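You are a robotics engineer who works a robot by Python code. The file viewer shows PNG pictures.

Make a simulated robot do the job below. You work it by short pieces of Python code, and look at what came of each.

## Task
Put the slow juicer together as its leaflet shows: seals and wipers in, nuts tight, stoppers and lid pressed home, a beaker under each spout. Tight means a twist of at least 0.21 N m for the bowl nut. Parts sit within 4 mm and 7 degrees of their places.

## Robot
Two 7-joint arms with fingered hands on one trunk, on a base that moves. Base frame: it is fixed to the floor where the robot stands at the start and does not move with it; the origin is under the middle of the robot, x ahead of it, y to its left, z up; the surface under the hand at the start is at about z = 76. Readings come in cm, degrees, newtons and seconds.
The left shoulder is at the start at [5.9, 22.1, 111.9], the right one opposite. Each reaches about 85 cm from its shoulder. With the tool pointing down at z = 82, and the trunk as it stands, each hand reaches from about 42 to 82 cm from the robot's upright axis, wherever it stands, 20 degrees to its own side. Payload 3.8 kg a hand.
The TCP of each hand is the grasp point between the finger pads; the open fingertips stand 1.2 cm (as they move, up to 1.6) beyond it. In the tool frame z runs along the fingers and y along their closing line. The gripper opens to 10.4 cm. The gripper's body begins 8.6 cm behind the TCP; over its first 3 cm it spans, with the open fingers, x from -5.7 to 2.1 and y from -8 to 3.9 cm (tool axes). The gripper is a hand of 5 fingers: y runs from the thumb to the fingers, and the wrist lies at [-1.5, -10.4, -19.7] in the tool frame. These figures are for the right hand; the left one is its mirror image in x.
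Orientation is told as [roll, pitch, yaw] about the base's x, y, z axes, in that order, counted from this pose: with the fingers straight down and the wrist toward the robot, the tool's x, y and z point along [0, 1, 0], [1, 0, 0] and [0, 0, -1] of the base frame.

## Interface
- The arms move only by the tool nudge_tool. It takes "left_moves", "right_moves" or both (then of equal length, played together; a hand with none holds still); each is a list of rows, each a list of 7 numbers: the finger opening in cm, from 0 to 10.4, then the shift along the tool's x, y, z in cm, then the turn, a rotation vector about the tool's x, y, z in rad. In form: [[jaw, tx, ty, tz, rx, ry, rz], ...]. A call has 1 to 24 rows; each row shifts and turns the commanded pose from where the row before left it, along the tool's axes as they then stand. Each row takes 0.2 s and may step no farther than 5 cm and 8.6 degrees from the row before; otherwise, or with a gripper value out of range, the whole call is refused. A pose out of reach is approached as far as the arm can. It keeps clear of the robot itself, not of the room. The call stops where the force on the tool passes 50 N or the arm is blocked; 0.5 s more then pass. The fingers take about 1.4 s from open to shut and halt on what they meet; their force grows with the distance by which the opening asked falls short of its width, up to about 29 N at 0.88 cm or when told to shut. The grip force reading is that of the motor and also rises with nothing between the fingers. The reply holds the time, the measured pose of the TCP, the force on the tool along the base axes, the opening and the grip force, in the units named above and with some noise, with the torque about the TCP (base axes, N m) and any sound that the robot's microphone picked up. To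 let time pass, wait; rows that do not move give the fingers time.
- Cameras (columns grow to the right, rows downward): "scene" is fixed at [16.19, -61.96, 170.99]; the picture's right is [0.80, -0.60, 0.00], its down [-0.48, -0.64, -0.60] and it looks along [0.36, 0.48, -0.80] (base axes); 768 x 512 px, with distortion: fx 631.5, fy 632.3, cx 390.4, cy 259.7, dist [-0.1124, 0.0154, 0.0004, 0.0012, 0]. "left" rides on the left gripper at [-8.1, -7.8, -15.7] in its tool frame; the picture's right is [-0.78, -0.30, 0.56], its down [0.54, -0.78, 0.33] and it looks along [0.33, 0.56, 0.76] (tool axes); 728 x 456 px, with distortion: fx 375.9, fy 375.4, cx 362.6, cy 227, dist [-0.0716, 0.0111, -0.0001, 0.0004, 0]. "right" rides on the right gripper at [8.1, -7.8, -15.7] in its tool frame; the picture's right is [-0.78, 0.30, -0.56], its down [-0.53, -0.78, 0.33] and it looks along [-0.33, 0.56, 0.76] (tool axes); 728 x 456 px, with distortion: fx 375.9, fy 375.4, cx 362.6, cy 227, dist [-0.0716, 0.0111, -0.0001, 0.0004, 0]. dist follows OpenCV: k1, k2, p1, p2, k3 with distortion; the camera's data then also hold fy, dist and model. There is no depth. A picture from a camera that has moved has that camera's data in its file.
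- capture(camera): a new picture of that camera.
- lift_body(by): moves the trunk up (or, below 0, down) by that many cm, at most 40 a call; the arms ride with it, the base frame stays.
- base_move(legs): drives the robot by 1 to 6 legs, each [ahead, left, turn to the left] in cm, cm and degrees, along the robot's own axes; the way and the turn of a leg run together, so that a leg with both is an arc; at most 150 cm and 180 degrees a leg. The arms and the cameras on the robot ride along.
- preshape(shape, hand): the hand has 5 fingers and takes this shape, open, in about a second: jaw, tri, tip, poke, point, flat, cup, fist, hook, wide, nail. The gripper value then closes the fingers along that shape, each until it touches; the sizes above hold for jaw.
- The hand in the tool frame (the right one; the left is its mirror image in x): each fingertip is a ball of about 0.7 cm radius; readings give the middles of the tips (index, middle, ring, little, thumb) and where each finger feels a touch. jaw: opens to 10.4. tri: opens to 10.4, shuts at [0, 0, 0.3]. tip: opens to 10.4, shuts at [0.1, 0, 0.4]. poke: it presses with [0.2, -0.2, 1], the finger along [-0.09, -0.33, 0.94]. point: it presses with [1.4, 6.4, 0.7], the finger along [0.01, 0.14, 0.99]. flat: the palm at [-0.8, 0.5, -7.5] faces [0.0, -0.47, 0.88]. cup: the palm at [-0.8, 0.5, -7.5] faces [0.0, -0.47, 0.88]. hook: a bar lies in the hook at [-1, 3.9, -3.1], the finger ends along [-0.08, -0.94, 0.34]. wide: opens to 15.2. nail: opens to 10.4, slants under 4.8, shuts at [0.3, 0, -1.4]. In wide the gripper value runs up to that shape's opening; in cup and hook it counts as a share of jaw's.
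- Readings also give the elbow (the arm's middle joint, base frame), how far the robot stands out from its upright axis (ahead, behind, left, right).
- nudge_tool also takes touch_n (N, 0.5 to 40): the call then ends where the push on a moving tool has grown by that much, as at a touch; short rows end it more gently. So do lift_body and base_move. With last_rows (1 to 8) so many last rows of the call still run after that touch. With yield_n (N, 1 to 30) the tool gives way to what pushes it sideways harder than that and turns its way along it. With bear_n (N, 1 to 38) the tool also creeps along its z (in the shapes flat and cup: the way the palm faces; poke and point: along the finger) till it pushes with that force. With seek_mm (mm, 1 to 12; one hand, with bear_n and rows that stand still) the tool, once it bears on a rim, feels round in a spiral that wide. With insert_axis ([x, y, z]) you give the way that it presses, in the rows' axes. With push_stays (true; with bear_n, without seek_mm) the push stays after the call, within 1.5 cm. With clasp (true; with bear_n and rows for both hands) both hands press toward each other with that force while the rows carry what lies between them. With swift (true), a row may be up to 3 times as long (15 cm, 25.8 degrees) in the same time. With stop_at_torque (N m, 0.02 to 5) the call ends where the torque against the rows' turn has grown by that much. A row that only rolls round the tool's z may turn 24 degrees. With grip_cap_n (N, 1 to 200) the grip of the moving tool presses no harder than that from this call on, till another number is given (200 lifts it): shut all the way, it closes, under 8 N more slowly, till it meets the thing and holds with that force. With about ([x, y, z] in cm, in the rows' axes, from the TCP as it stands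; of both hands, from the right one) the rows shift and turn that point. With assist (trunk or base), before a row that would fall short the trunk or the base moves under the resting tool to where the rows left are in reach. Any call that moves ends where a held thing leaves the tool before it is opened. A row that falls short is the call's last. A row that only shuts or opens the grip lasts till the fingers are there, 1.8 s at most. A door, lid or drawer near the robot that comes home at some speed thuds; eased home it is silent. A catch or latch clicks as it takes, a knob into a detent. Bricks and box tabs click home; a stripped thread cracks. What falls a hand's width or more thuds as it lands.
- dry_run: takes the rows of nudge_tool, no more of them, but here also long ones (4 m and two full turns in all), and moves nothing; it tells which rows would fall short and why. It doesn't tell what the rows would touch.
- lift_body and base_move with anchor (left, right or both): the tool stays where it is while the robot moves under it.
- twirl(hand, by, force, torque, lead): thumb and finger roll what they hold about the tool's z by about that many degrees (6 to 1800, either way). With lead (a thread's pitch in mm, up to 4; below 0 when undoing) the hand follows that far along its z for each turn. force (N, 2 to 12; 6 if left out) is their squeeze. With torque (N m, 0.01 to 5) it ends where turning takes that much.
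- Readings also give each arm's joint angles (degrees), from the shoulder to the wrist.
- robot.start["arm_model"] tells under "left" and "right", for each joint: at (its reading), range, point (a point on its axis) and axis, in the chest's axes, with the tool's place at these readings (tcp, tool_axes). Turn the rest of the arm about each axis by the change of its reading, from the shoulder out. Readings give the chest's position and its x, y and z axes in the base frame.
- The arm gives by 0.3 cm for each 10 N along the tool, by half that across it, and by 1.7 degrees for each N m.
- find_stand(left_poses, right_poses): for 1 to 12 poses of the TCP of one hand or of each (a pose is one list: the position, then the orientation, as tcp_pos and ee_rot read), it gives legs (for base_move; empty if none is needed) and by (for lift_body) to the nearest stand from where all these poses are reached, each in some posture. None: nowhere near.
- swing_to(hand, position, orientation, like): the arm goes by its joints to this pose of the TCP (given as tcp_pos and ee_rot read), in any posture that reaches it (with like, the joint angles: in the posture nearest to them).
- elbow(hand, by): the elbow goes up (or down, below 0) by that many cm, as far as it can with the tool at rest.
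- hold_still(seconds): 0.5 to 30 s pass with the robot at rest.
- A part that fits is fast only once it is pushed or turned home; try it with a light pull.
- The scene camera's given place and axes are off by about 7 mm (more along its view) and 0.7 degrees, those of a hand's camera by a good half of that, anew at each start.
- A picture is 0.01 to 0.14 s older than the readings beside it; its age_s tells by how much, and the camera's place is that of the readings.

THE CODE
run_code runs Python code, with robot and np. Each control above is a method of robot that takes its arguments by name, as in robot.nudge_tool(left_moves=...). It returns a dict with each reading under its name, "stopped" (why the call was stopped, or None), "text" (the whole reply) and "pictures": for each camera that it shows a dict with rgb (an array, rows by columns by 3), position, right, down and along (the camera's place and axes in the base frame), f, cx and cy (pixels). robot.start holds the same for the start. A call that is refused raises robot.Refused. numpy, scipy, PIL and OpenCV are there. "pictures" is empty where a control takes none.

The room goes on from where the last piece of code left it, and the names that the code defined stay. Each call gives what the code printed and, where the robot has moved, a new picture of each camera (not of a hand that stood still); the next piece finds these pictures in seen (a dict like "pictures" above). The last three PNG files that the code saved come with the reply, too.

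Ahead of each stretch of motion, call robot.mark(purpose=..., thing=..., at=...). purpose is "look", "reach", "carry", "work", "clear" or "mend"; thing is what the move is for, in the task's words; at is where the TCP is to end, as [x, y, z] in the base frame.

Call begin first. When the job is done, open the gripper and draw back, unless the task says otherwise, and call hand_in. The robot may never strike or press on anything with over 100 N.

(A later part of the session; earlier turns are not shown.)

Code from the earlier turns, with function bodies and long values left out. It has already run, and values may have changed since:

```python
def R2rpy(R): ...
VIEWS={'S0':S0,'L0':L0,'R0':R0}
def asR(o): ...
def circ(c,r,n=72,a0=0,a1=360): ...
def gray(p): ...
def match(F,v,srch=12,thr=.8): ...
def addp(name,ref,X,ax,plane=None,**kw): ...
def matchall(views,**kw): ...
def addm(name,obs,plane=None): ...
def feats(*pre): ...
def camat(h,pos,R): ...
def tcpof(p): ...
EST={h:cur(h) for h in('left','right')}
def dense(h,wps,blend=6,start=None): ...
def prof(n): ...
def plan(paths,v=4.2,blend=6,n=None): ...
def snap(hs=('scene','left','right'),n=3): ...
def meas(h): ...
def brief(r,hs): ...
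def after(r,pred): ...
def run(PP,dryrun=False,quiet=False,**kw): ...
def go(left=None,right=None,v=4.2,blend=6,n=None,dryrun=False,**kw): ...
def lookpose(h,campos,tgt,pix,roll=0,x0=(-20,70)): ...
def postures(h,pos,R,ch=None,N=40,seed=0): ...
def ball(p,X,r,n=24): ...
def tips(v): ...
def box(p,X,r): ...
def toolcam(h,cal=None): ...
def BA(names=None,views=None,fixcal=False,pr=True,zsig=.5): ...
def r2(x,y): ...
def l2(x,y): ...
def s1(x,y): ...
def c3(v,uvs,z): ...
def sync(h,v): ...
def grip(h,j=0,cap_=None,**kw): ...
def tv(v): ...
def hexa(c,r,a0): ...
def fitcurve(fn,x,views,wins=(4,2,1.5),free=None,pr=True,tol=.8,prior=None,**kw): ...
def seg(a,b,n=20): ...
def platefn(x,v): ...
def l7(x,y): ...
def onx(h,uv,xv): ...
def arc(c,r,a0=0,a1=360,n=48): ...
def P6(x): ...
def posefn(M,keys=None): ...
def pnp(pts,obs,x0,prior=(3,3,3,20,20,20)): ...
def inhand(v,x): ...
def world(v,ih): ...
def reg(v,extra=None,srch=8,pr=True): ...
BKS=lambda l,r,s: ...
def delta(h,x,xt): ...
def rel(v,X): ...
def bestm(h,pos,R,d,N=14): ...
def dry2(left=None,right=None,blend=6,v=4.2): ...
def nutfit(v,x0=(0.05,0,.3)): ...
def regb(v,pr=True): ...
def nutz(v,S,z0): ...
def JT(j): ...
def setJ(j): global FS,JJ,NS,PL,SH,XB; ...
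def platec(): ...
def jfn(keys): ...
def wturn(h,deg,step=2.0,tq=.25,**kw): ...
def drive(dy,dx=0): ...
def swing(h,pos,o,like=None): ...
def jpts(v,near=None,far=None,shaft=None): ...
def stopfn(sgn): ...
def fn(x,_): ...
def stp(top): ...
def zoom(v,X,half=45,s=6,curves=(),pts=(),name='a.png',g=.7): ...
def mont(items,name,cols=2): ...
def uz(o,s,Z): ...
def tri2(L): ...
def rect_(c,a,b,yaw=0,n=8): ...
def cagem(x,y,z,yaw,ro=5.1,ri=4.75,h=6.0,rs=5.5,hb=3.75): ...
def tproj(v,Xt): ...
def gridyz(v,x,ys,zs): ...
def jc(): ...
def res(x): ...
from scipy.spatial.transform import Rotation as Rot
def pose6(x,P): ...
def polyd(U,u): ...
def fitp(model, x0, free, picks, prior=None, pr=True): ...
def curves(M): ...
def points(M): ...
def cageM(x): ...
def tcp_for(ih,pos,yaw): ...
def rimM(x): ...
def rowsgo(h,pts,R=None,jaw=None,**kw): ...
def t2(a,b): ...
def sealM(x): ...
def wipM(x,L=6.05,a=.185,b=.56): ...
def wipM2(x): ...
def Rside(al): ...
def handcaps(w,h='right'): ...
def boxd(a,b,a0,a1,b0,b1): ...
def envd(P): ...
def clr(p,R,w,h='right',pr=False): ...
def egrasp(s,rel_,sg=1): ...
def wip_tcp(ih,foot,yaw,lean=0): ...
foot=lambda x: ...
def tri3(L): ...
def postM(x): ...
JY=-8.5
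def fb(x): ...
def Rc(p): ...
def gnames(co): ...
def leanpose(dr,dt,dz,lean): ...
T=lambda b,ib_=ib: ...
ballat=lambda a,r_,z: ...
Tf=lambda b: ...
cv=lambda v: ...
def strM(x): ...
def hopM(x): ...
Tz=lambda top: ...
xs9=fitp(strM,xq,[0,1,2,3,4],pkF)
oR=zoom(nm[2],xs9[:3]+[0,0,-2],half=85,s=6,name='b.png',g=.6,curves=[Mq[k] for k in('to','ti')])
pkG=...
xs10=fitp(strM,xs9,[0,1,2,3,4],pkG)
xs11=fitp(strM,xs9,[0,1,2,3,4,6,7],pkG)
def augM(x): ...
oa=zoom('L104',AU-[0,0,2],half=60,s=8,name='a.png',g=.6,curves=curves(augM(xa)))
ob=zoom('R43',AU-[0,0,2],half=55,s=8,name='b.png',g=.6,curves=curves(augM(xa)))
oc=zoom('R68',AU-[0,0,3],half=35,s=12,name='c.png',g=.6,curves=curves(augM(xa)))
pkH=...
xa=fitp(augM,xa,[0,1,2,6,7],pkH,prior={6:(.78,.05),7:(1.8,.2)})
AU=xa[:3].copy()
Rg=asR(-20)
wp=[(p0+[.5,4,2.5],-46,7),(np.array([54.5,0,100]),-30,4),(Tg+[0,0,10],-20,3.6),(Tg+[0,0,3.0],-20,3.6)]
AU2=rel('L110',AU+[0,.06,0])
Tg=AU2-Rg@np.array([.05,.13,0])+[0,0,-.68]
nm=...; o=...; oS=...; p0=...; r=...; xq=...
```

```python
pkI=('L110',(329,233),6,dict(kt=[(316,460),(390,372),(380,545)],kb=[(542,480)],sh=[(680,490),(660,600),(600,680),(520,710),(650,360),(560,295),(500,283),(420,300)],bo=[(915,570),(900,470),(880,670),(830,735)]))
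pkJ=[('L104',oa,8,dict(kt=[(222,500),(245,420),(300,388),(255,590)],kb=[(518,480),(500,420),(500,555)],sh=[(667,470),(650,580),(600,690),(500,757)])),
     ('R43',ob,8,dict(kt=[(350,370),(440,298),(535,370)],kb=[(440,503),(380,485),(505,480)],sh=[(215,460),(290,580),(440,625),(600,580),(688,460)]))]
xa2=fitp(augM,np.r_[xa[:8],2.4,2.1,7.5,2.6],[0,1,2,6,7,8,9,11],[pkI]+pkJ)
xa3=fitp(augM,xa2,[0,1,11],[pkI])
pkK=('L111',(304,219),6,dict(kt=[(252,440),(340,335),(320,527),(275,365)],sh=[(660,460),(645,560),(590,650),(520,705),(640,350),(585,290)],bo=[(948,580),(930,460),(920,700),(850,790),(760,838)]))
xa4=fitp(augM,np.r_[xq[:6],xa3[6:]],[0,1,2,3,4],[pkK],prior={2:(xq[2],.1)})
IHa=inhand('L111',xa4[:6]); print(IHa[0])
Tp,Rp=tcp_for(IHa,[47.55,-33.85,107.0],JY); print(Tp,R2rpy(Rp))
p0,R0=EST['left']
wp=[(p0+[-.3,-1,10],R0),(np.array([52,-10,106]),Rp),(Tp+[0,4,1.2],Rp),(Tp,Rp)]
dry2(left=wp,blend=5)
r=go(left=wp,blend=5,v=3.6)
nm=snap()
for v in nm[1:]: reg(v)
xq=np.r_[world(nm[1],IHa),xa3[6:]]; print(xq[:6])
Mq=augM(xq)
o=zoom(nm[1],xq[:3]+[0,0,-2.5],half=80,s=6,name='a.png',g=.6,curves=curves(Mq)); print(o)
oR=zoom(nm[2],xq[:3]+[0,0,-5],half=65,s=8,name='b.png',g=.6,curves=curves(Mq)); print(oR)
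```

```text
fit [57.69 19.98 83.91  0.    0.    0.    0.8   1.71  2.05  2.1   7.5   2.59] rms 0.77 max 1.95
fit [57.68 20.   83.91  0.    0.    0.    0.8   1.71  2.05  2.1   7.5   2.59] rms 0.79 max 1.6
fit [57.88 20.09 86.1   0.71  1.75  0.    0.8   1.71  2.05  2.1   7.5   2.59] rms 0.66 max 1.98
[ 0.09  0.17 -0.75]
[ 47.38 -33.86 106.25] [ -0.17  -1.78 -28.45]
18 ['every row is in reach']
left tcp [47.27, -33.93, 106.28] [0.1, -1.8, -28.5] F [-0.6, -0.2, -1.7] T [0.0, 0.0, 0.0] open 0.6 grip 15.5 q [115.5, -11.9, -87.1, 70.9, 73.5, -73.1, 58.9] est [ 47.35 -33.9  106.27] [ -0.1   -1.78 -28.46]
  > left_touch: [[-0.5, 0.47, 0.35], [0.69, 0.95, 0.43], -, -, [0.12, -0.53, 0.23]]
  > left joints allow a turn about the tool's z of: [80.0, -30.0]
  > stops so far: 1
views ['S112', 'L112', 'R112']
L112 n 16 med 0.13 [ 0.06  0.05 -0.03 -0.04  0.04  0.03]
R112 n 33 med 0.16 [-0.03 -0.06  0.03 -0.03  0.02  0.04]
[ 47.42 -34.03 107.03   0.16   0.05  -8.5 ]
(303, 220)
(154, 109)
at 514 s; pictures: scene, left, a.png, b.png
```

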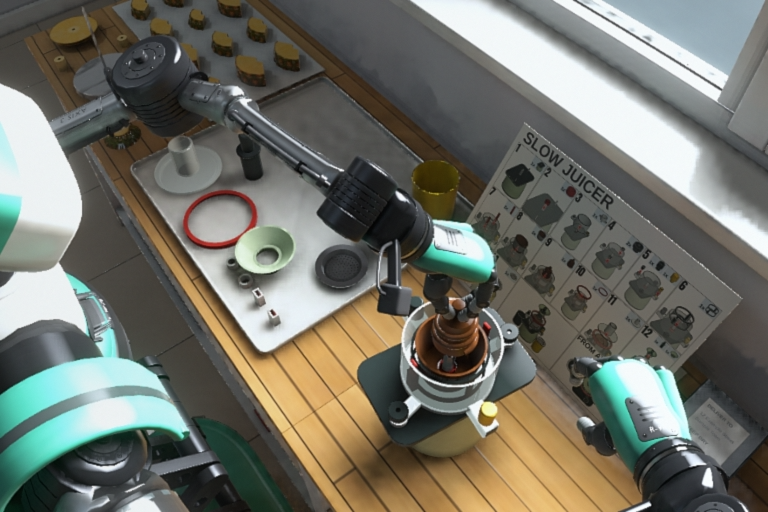

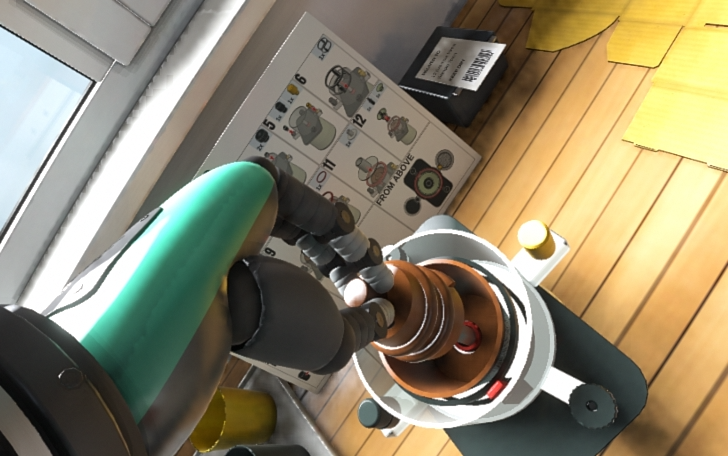

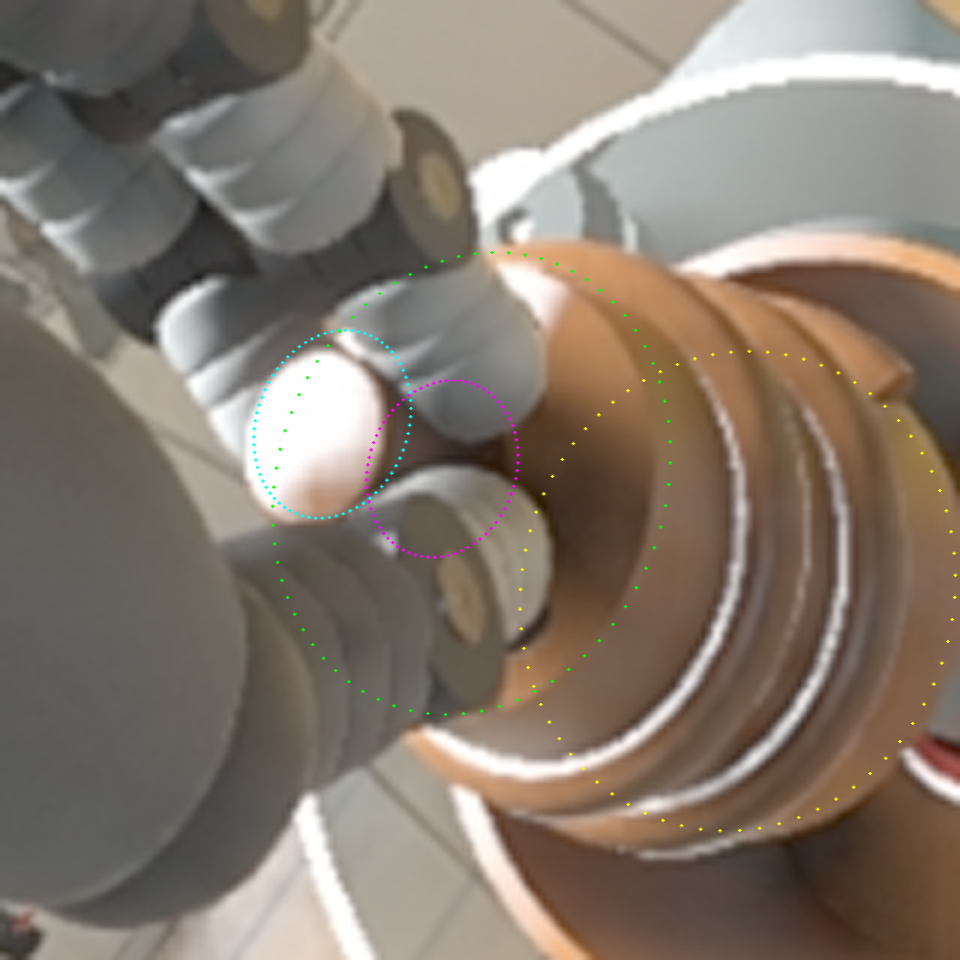

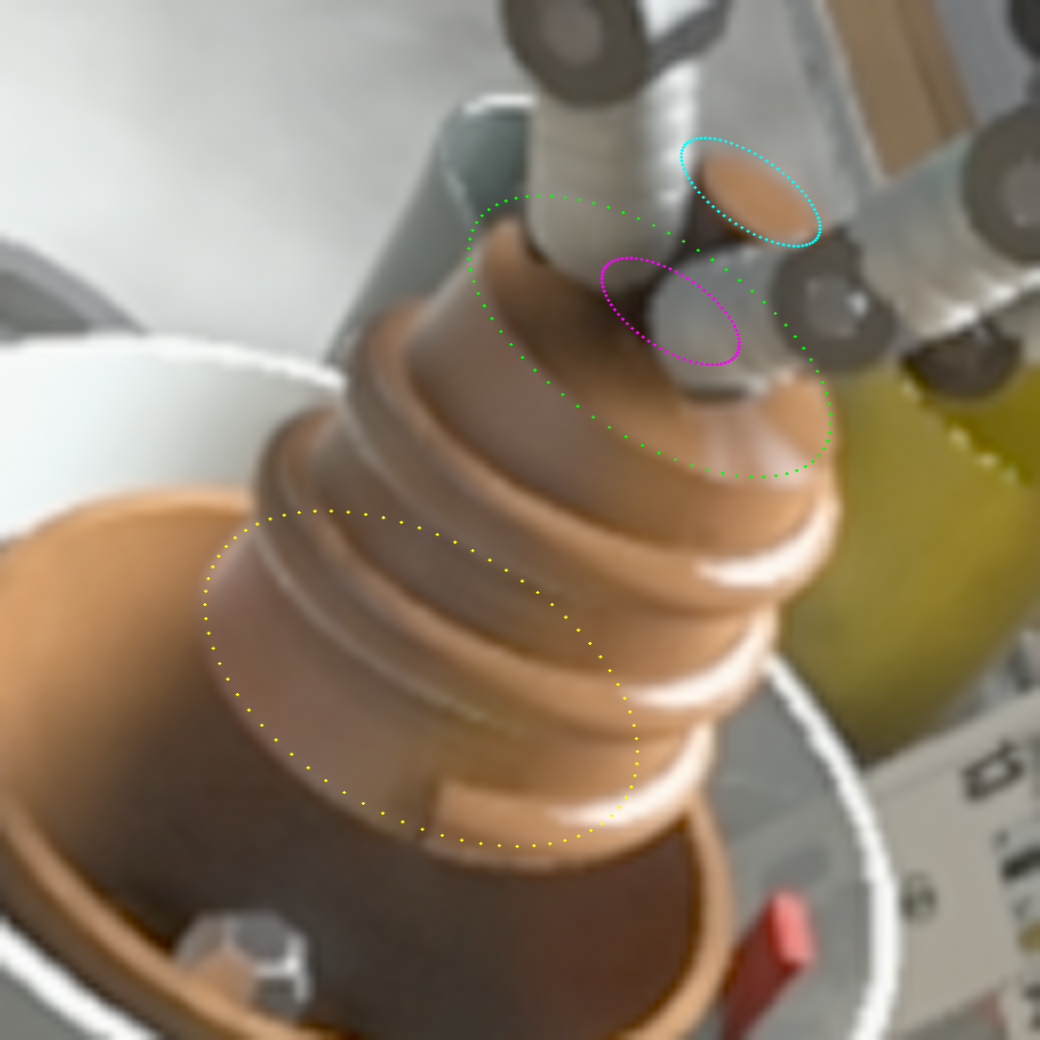

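```python
pkL_=[('L112',o,6,dict(kt=[(243,445),(268,372),(310,530)],sh=[(653,460),(640,560),(590,650),(520,705),(630,350),(575,288)],bo=[(950,460),(920,720),(850,795),(780,835)])),
      ('R112',oR,8,dict(kt=[(740,146),(800,178),(823,225),(690,165)],sh=[(482,260),(510,335),(590,415),(680,465),(780,483),(833,440)],bo=[(205,610),(230,700),(300,780),(400,835)]))]
xa5=fitp(augM,xq,[0,1,2,3,4],pkL_)
xa6=fitp(augM,xq,[0,1,2,3,4,10,11],pkL_)
for x_ in (xa5,xa6): print(pose6(x_,[0,0,-x_[10]]))
Mq=augM(xa5)
zoom('L112',xq[:3]+[0,0,-3.5],half=80,s=6,name='a.png',g=.6,curves=curves(Mq))
zoom('R112',xq[:3]+[0,0,-5],half=65,s=8,name='b.png',g=.6,curves=curves(Mq),pts=[[47.55,-33.83,94.47]])
oS=zoom('S112',xq[:3]+[0,0,-6],half=40,s=12,name='c.png',g=.6,curves=curves(Mq),pts=[[47.55,-33.83,94.47]]); print(oS)
print(robot.capture(camera='left').keys())
```

```text
fit [ 47.62 -33.82 106.86  -2.62   1.57  -8.5    0.8    1.71   2.05   2.1    7.5    2.59] rms 0.77 max 2.04
fit [ 47.53 -33.86 106.93  -1.08  -1.66  -8.5    0.8    1.71   2.05   2.1    7.45   2.91] rms 0.58 max 1.36
[ 47.37 -34.13  99.37]
[ 47.72 -34.03  99.49]
(413, 291)
dict_keys(['stopped', 'text', 'taken', 'pictures'])
at 514 s; pictures: a.png, b.png, c.png
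```

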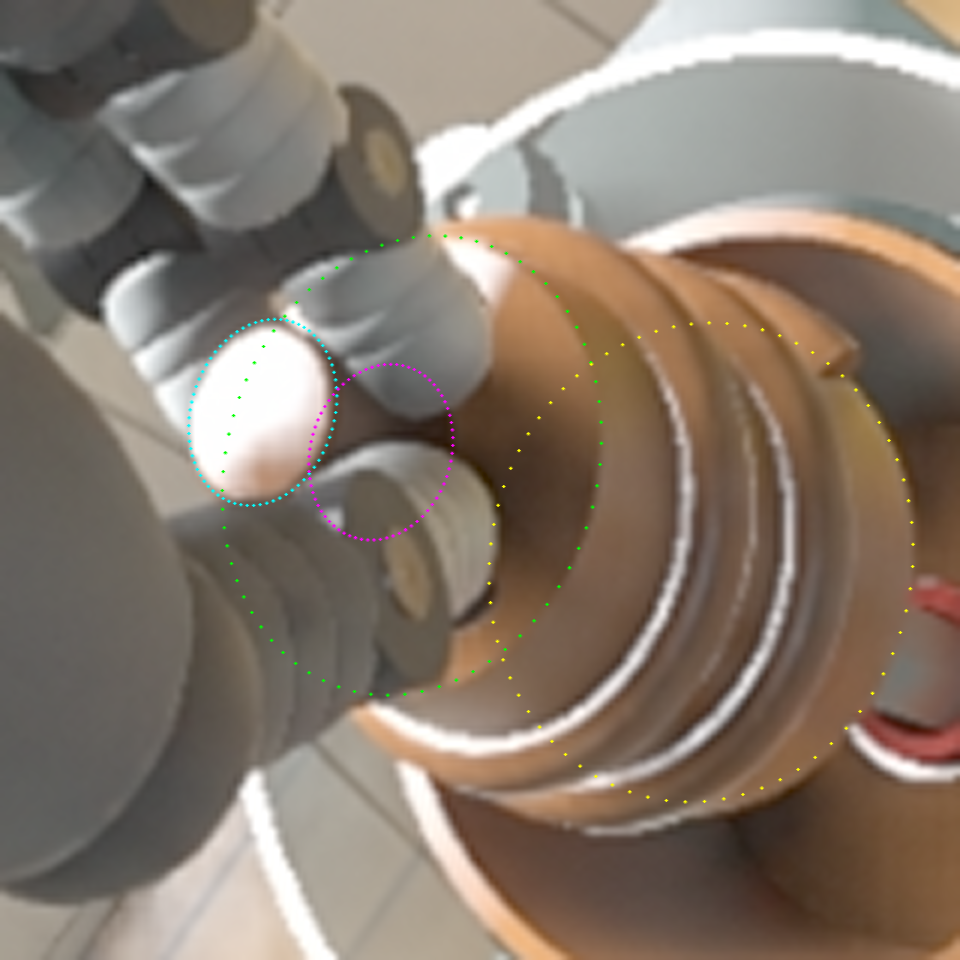

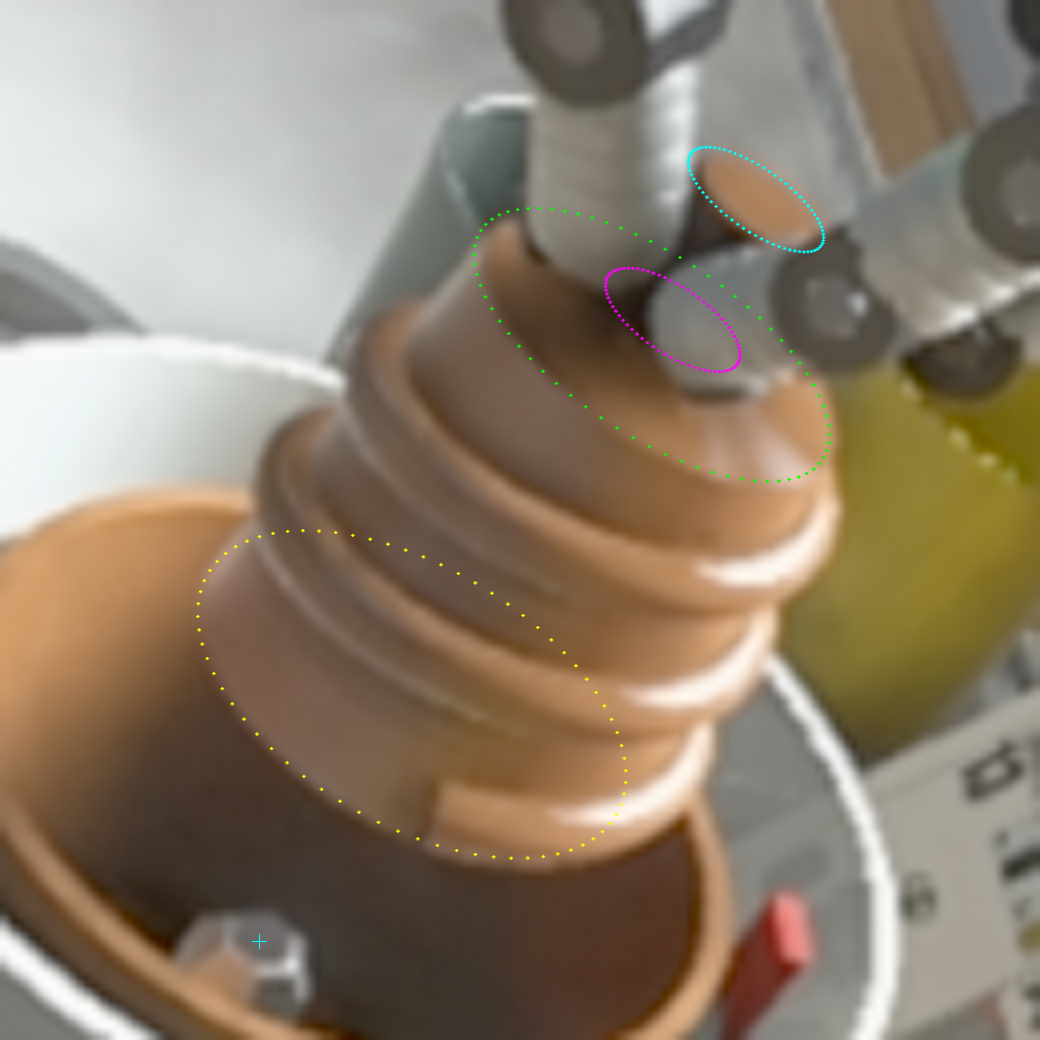

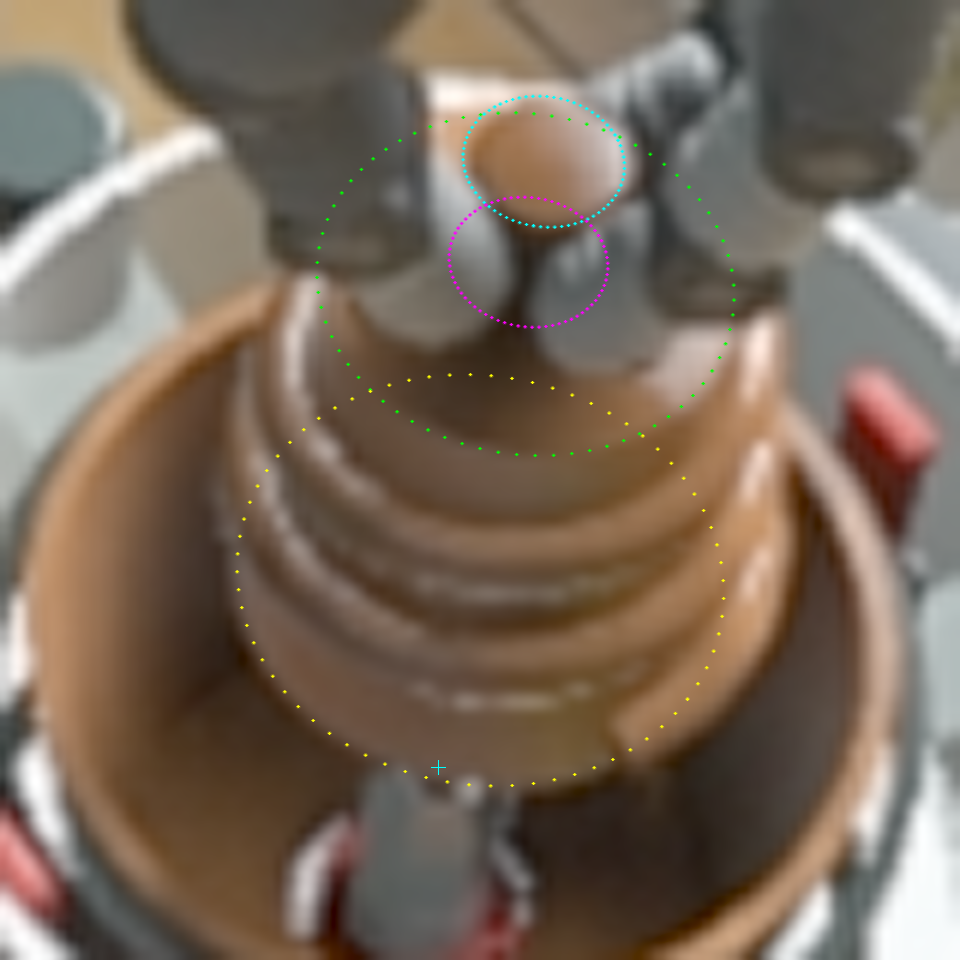

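```python
e1,_=tri3([(('L110',(329,233),6),(843,366)),(('R43',ob,8),(752,640))]); print(e1,np.degrees(np.arctan2(*(e1-xa3[:3])[[1,0]])),np.linalg.norm((e1-xa3[:3])[:2]))
e2,_=tri3([(('L112',o,6),(912,374)),(('R112',oR,8),(432,822)),(('S112',oS,12),(628,755))]); l2=Rot.from_euler('xyz',[xa5[3],xa5[4],0],degrees=True).as_matrix().T@(e2-xa5[:3]); print(e2,l2,np.degrees(np.arctan2(l2[1],l2[0])),np.linalg.norm(l2[:2]))
xm=xa5*.8+xa6*.2
IHa=inhand('L112',xm[:6])
p0,R0=EST['left']; pv,Rv=tcpof(VIEWS['L112']); dE=p0-pv; print('est-view',dE)
def aug_t(zb,yaw=JY,dxy=(0,0)):
    T_,R_=tcp_for(IHa,[47.55+dxy[0],-33.84+dxy[1],zb+7.48],yaw); return (T_+dE*[1,1,.5],R_)
print(aug_t(95.1)[0],R2rpy(aug_t(95.1)[1]))
r=rowsgo('left',[aug_t(z) for z in (98.8,97.6,96.4,95.5,95.0)],touch_n=3)
nm=snap()
for v in nm[1:]: reg(v)
xq=np.r_[world(nm[1],IHa),xa3[6:]]; print(xq[:6],pose6(xq,[0,0,-7.5]))
Mq=augM(xq)
o=zoom(nm[1],xq[:3]+[0,0,-3.5],half=80,s=6,name='a.png',g=.6,curves=curves(Mq)+[strM(xs11)['ti']]); print(o)
oR=zoom(nm[2],xq[:3]+[0,0,-4],half=65,s=8,name='b.png',g=.6,curves=curves(Mq)+[strM(xs11)['ti']]); print(oR)
oS=zoom(nm[0],xq[:3]+[0,0,-5],half=40,s=12,name='c.png',g=.6,curves=curves(Mq)+[strM(xs11)['ti']]); print(oS)
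```

```text
[-1148319.07  -275944.46  3481447.98] -166.48756581404322 1181069.6591197986
[ 46.79 -37.01 100.07] [-0.65 -2.87 -6.95] -102.73888154959616 2.9443849102756965
est-view [ 0.1   0.13 -0.01]
[ 47.31 -33.89 101.97] [  2.45  -1.76 -28.55]
left tcp [47.17, -33.99, 101.8] [2.6, -2.1, -28.5] F [-0.8, 0.6, -2.1] T [0.0, -0.01, 0.0] open 0.6 grip 15.3 q [112.4, -12.6, -91.2, 73.2, 68.8, -71.6, 62.1] est [ 47.26 -33.95 101.83] [  2.49  -1.89 -28.54]
  > left_touch: [[-0.5, 0.41, 0.29], [0.68, 0.95, 0.37], -, -, [0.14, -0.55, 0.34]]
  > left joints allow a turn about the tool's z of: [80.0, -30.0]
  > stops so far: 1
views ['S113', 'L113', 'R113']
L113 n 19 med 0.08 [-0.01  0.05  0.02 -0.06  0.02  0.04]
R113 n 33 med 0.16 [-0.03 -0.06  0.03 -0.03  0.02  0.04]
[ 47.49 -33.89 102.32  -0.02  -0.34  -8.48] [ 47.53 -33.9   94.82]
(312, 224)
(136, 135)
(410, 304)
at 516 s; pictures: scene, left, a.png, b.png, c.png
```

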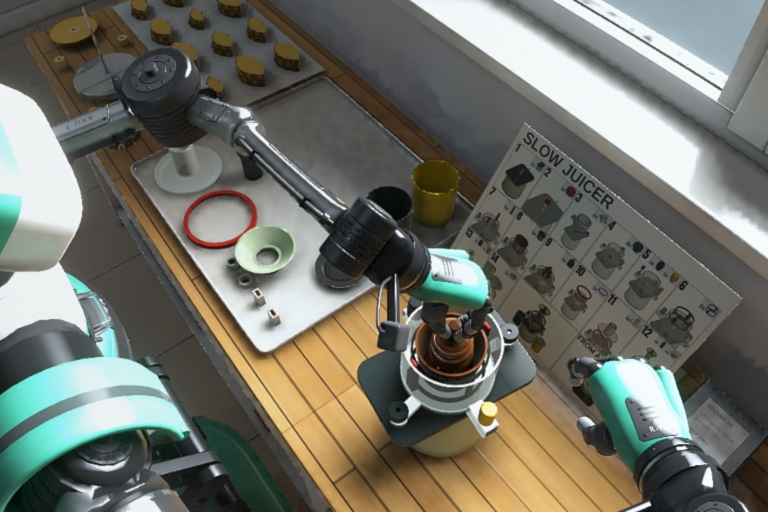

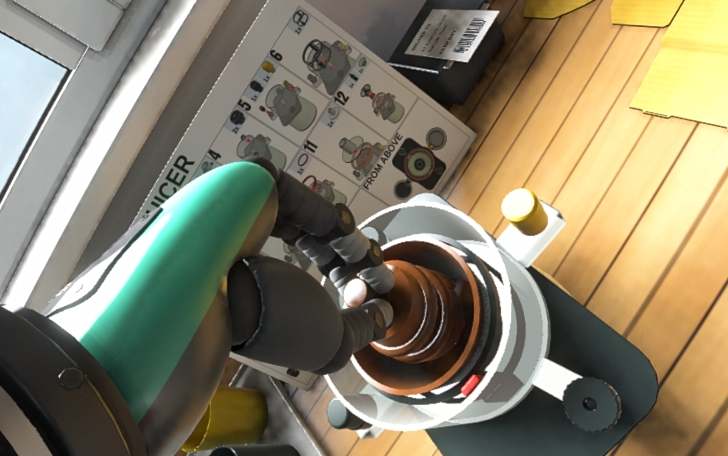

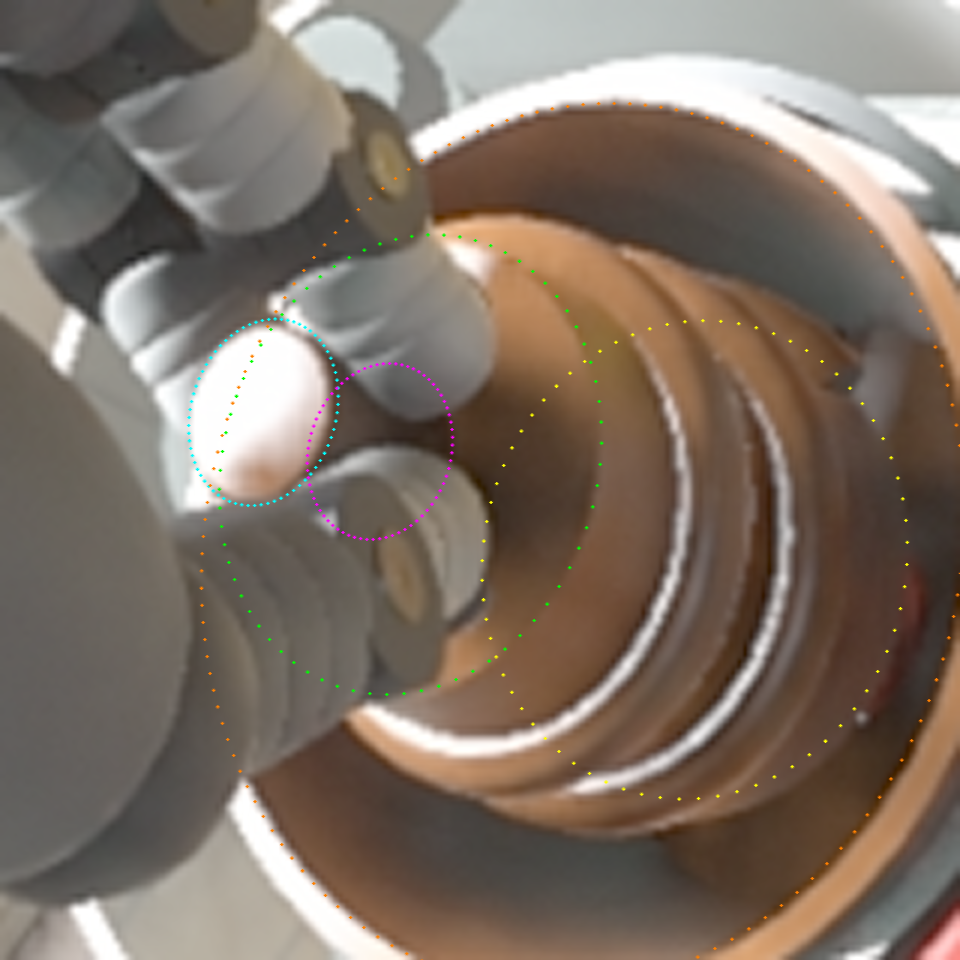

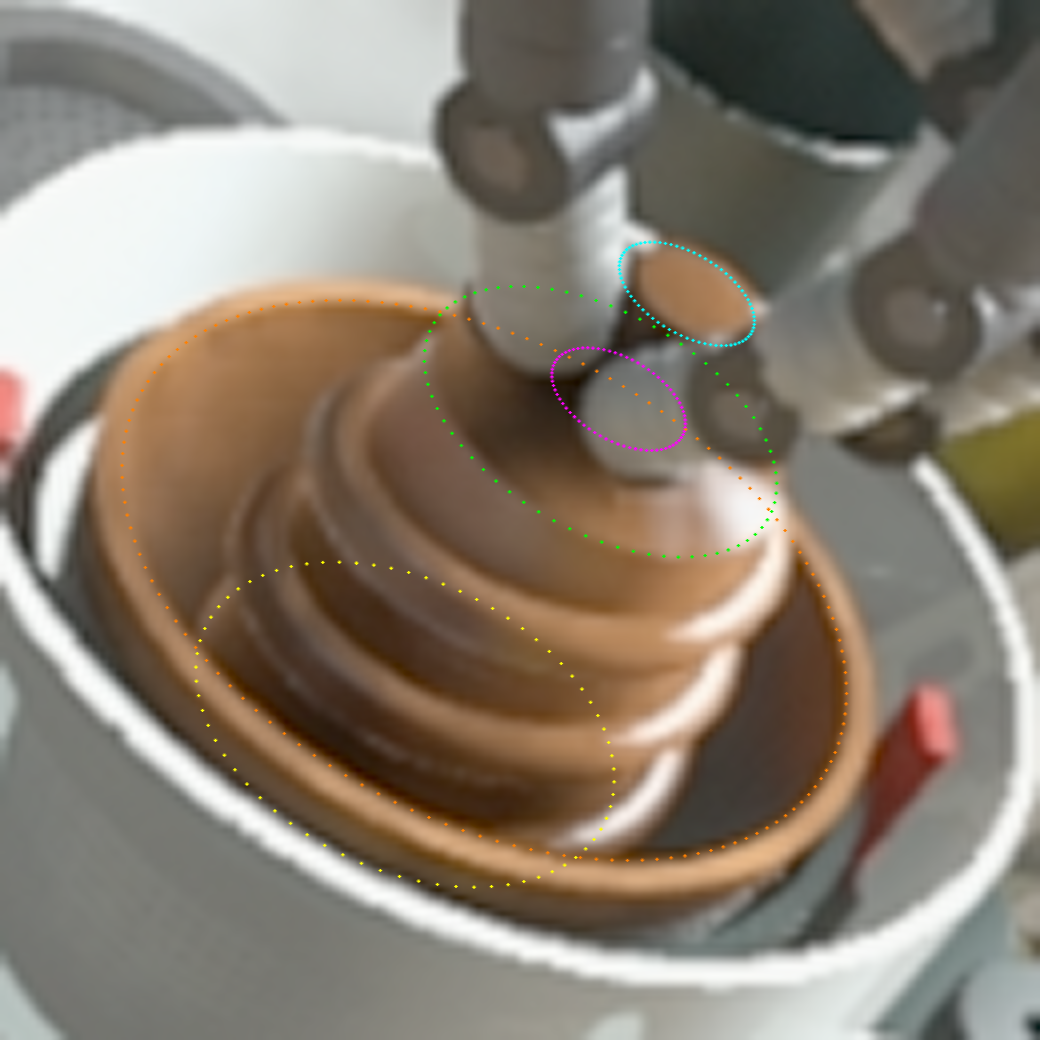

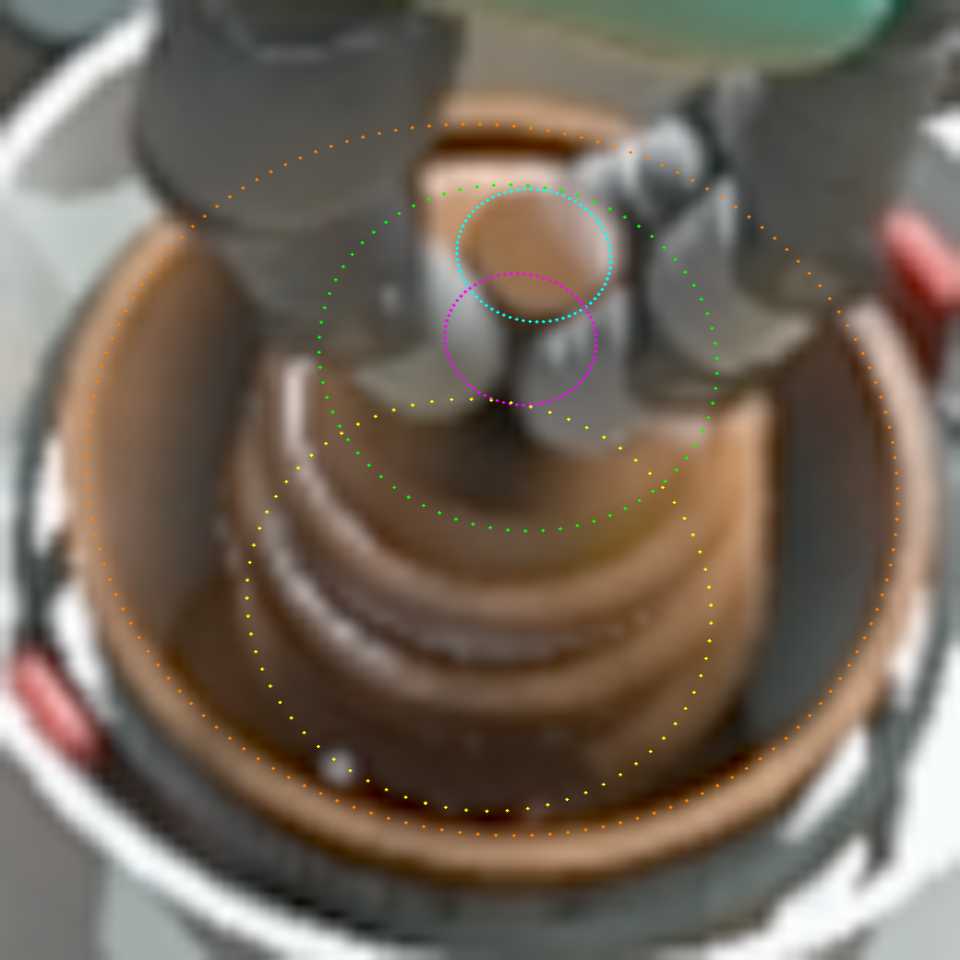

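```python
p0,R0=EST['left']; zb0=94.85
d=np.array([0,.04,0])
r=rowsgo('left',[p0+d+[0,0,z-zb0] for z in (94.6,94.35,94.1,93.8,93.4,92.9,92.4,91.9,91.55,91.3,91.1,90.9,90.7)],touch_n=3.5)
print('bottom z',zb0+EST['left'][0][2]-p0[2], r['left_fingertips'])
```

```text
left tcp [47.26, -33.98, 98.36] [2.5, -2.2, -28.7] F [0.0, -1.9, -3.0] T [-0.08, -0.03, 0.0] open 0.5 grip 15.4 q [108.8, -12.2, -93.1, 74.7, 64.9, -70.1, 64.3] est [ 47.23 -33.95  98.33] [  2.53  -2.17 -28.58]
  > left_touch: [[-0.42, 0.5, 1.04], [0.47, 1.0, 0.97], -, -, [0.01, -0.43, 0.26]]
  > left joints allow a turn about the tool's z of: [80.0, -30.0]
  > stops so far: 1
  > stopped in row 12 (left hand): the force on the tool changed by as much as was asked; the commanded pose now lies on the row's line, as far along as the tool got
bottom z 91.35306183216207 [[-0.85, 0.34, 0.15], [0.72, 1.28, 0.46], [2.54, -0.44, -6.65], [3.62, -0.51, -7.06], [-0.14, -0.55, 0.1]]
at 519 s; pictures: scene, left
```

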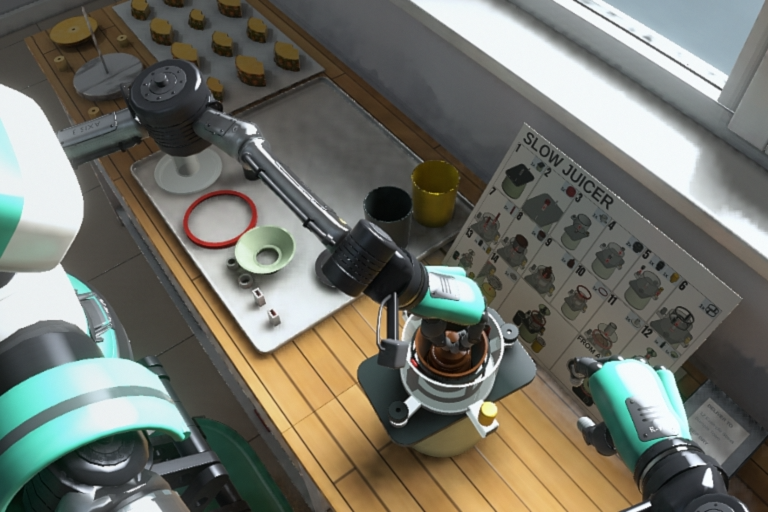

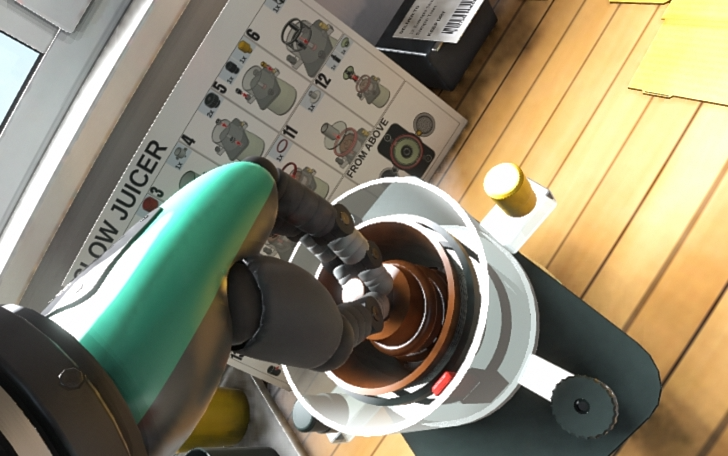

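```python
nm=snap()
for v in nm[1:]: reg(v)
xq=np.r_[world(nm[1],IHa),xa3[6:]]; print(xq[:6],pose6(xq,[0,0,-7.5]))
Mq=augM(xq)
o=zoom(nm[1],xq[:3]+[0,0,-3.5],half=80,s=6,name='a.png',g=.6,curves=curves(Mq)+[strM(xs11)['ti']]); print(o)
oR=zoom(nm[2],xq[:3]+[0,0,-2],half=55,s=9,name='b.png',g=.6,curves=curves(Mq)+[strM(xs11)['ti']]); print(oR)
oS=zoom(nm[0],xq[:3]+[0,0,-3],half=40,s=12,name='c.png',g=.6,curves=curves(Mq)+[strM(xs11)['ti']]); print(oS)
```

```text
views ['S114', 'L114', 'R114']
L114 n 22 med 0.08 [ 0.01 -0.06  0.05  0.05  0.08  0.03]
R114 n 32 med 0.15 [-0.03 -0.06  0.04 -0.03  0.02  0.03]
[ 47.59 -33.83  98.88  -0.08  -0.36  -8.49] [ 47.64 -33.85  91.38]
(312, 224)
(141, 155)
(410, 309)
at 519 s; pictures: a.png, b.png, c.png
```

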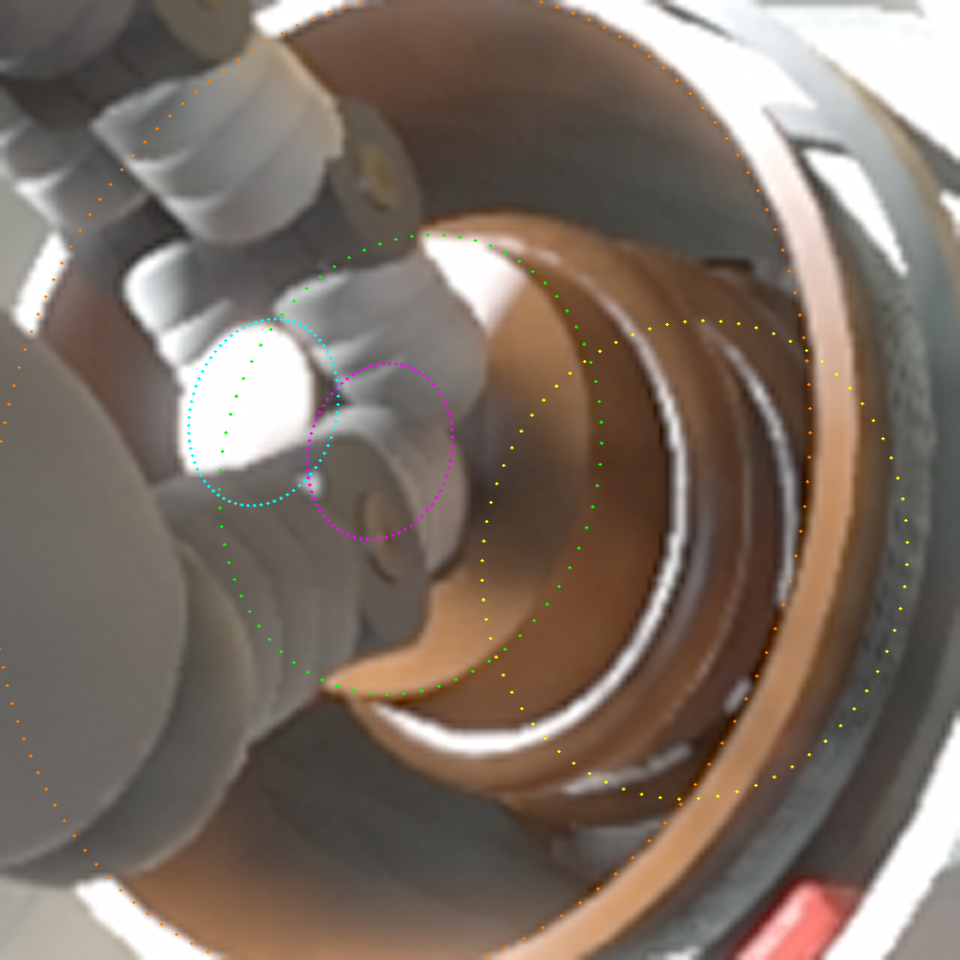

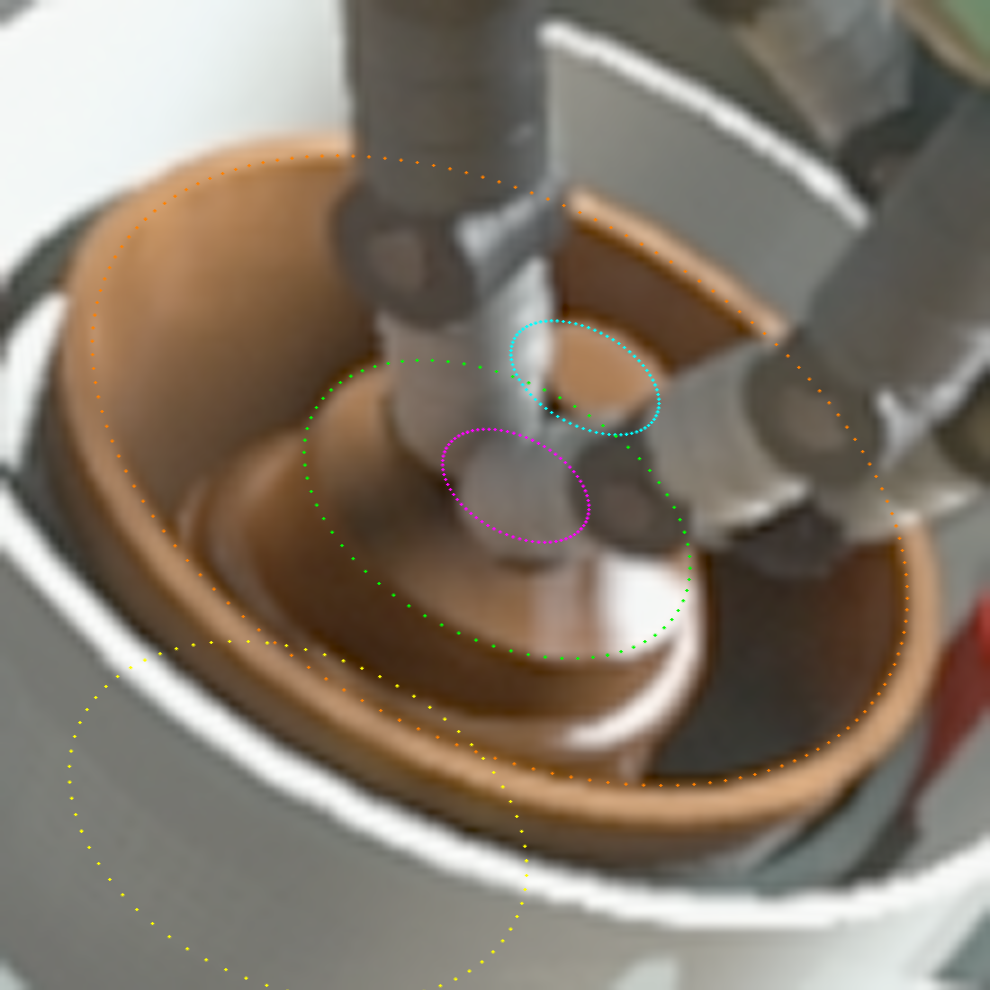

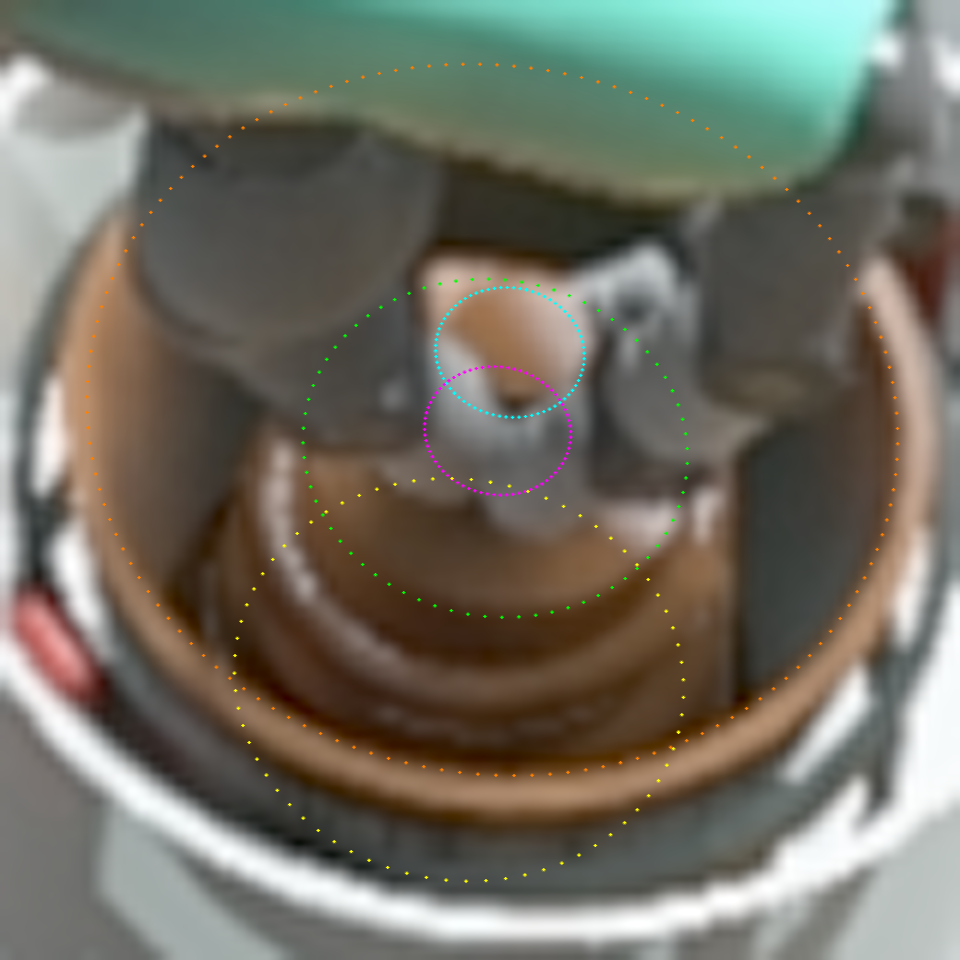

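```python
robot.mark(purpose='clear',thing='auger',at=(EST['left'][0]+[0,0,4]).round(1).tolist())
r=grip('left',3.2)
nm=snap()
for v in nm[1:]: reg(v)
o=zoom(nm[1],xq[:3]+[0,0,-3.5],half=80,s=6,name='a.png',g=.6,curves=curves(Mq)+[strM(xs11)['ti']]); print(o)
oR=zoom(nm[2],xq[:3]+[0,0,-2],half=55,s=9,name='b.png',g=.6,curves=curves(Mq)+[strM(xs11)['ti']]); print(oR)
oS=zoom(nm[0],xq[:3]+[0,0,-3],half=40,s=12,name='c.png',g=.6,curves=curves(Mq)+[strM(xs11)['ti']]); print(oS)
```

```text
left tcp [47.22, -33.88, 98.35] [2.6, -2.1, -28.6] F [0.5, -0.4, 0.0] T [-0.01, -0.02, 0.0] open 3.36 grip 0.0 q [108.8, -12.3, -93.1, 74.7, 65.1, -70.2, 64.2] est [ 47.24 -33.93  98.34] [  2.55  -2.13 -28.57]
  > left_mean force: [-0.14, -0.57, -0.67]
  > right_mean force: [-0.03, -0.03, 0.04]
  > left joints allow a turn about the tool's z of: [80.0, -30.0]
  > stops so far: 1
[[-0.96, 2.26, 0.39], [0.78, 2.34, 0.39], [2.5, -0.69, -5.56], [3.63, -0.87, -6.15], [0.04, -2.43, 0.29]]
views ['S115', 'L115', 'R115']
L115 n 20 med 0.05 [ 0.08 -0.02 -0.06  0.05  0.09 -0.02]
R115 n 33 med 0.15 [-0.02 -0.06  0.03 -0.03  0.02  0.04]
(312, 224)
(141, 155)
(410, 309)
at 521 s; pictures: scene, left, a.png, b.png, c.png
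```

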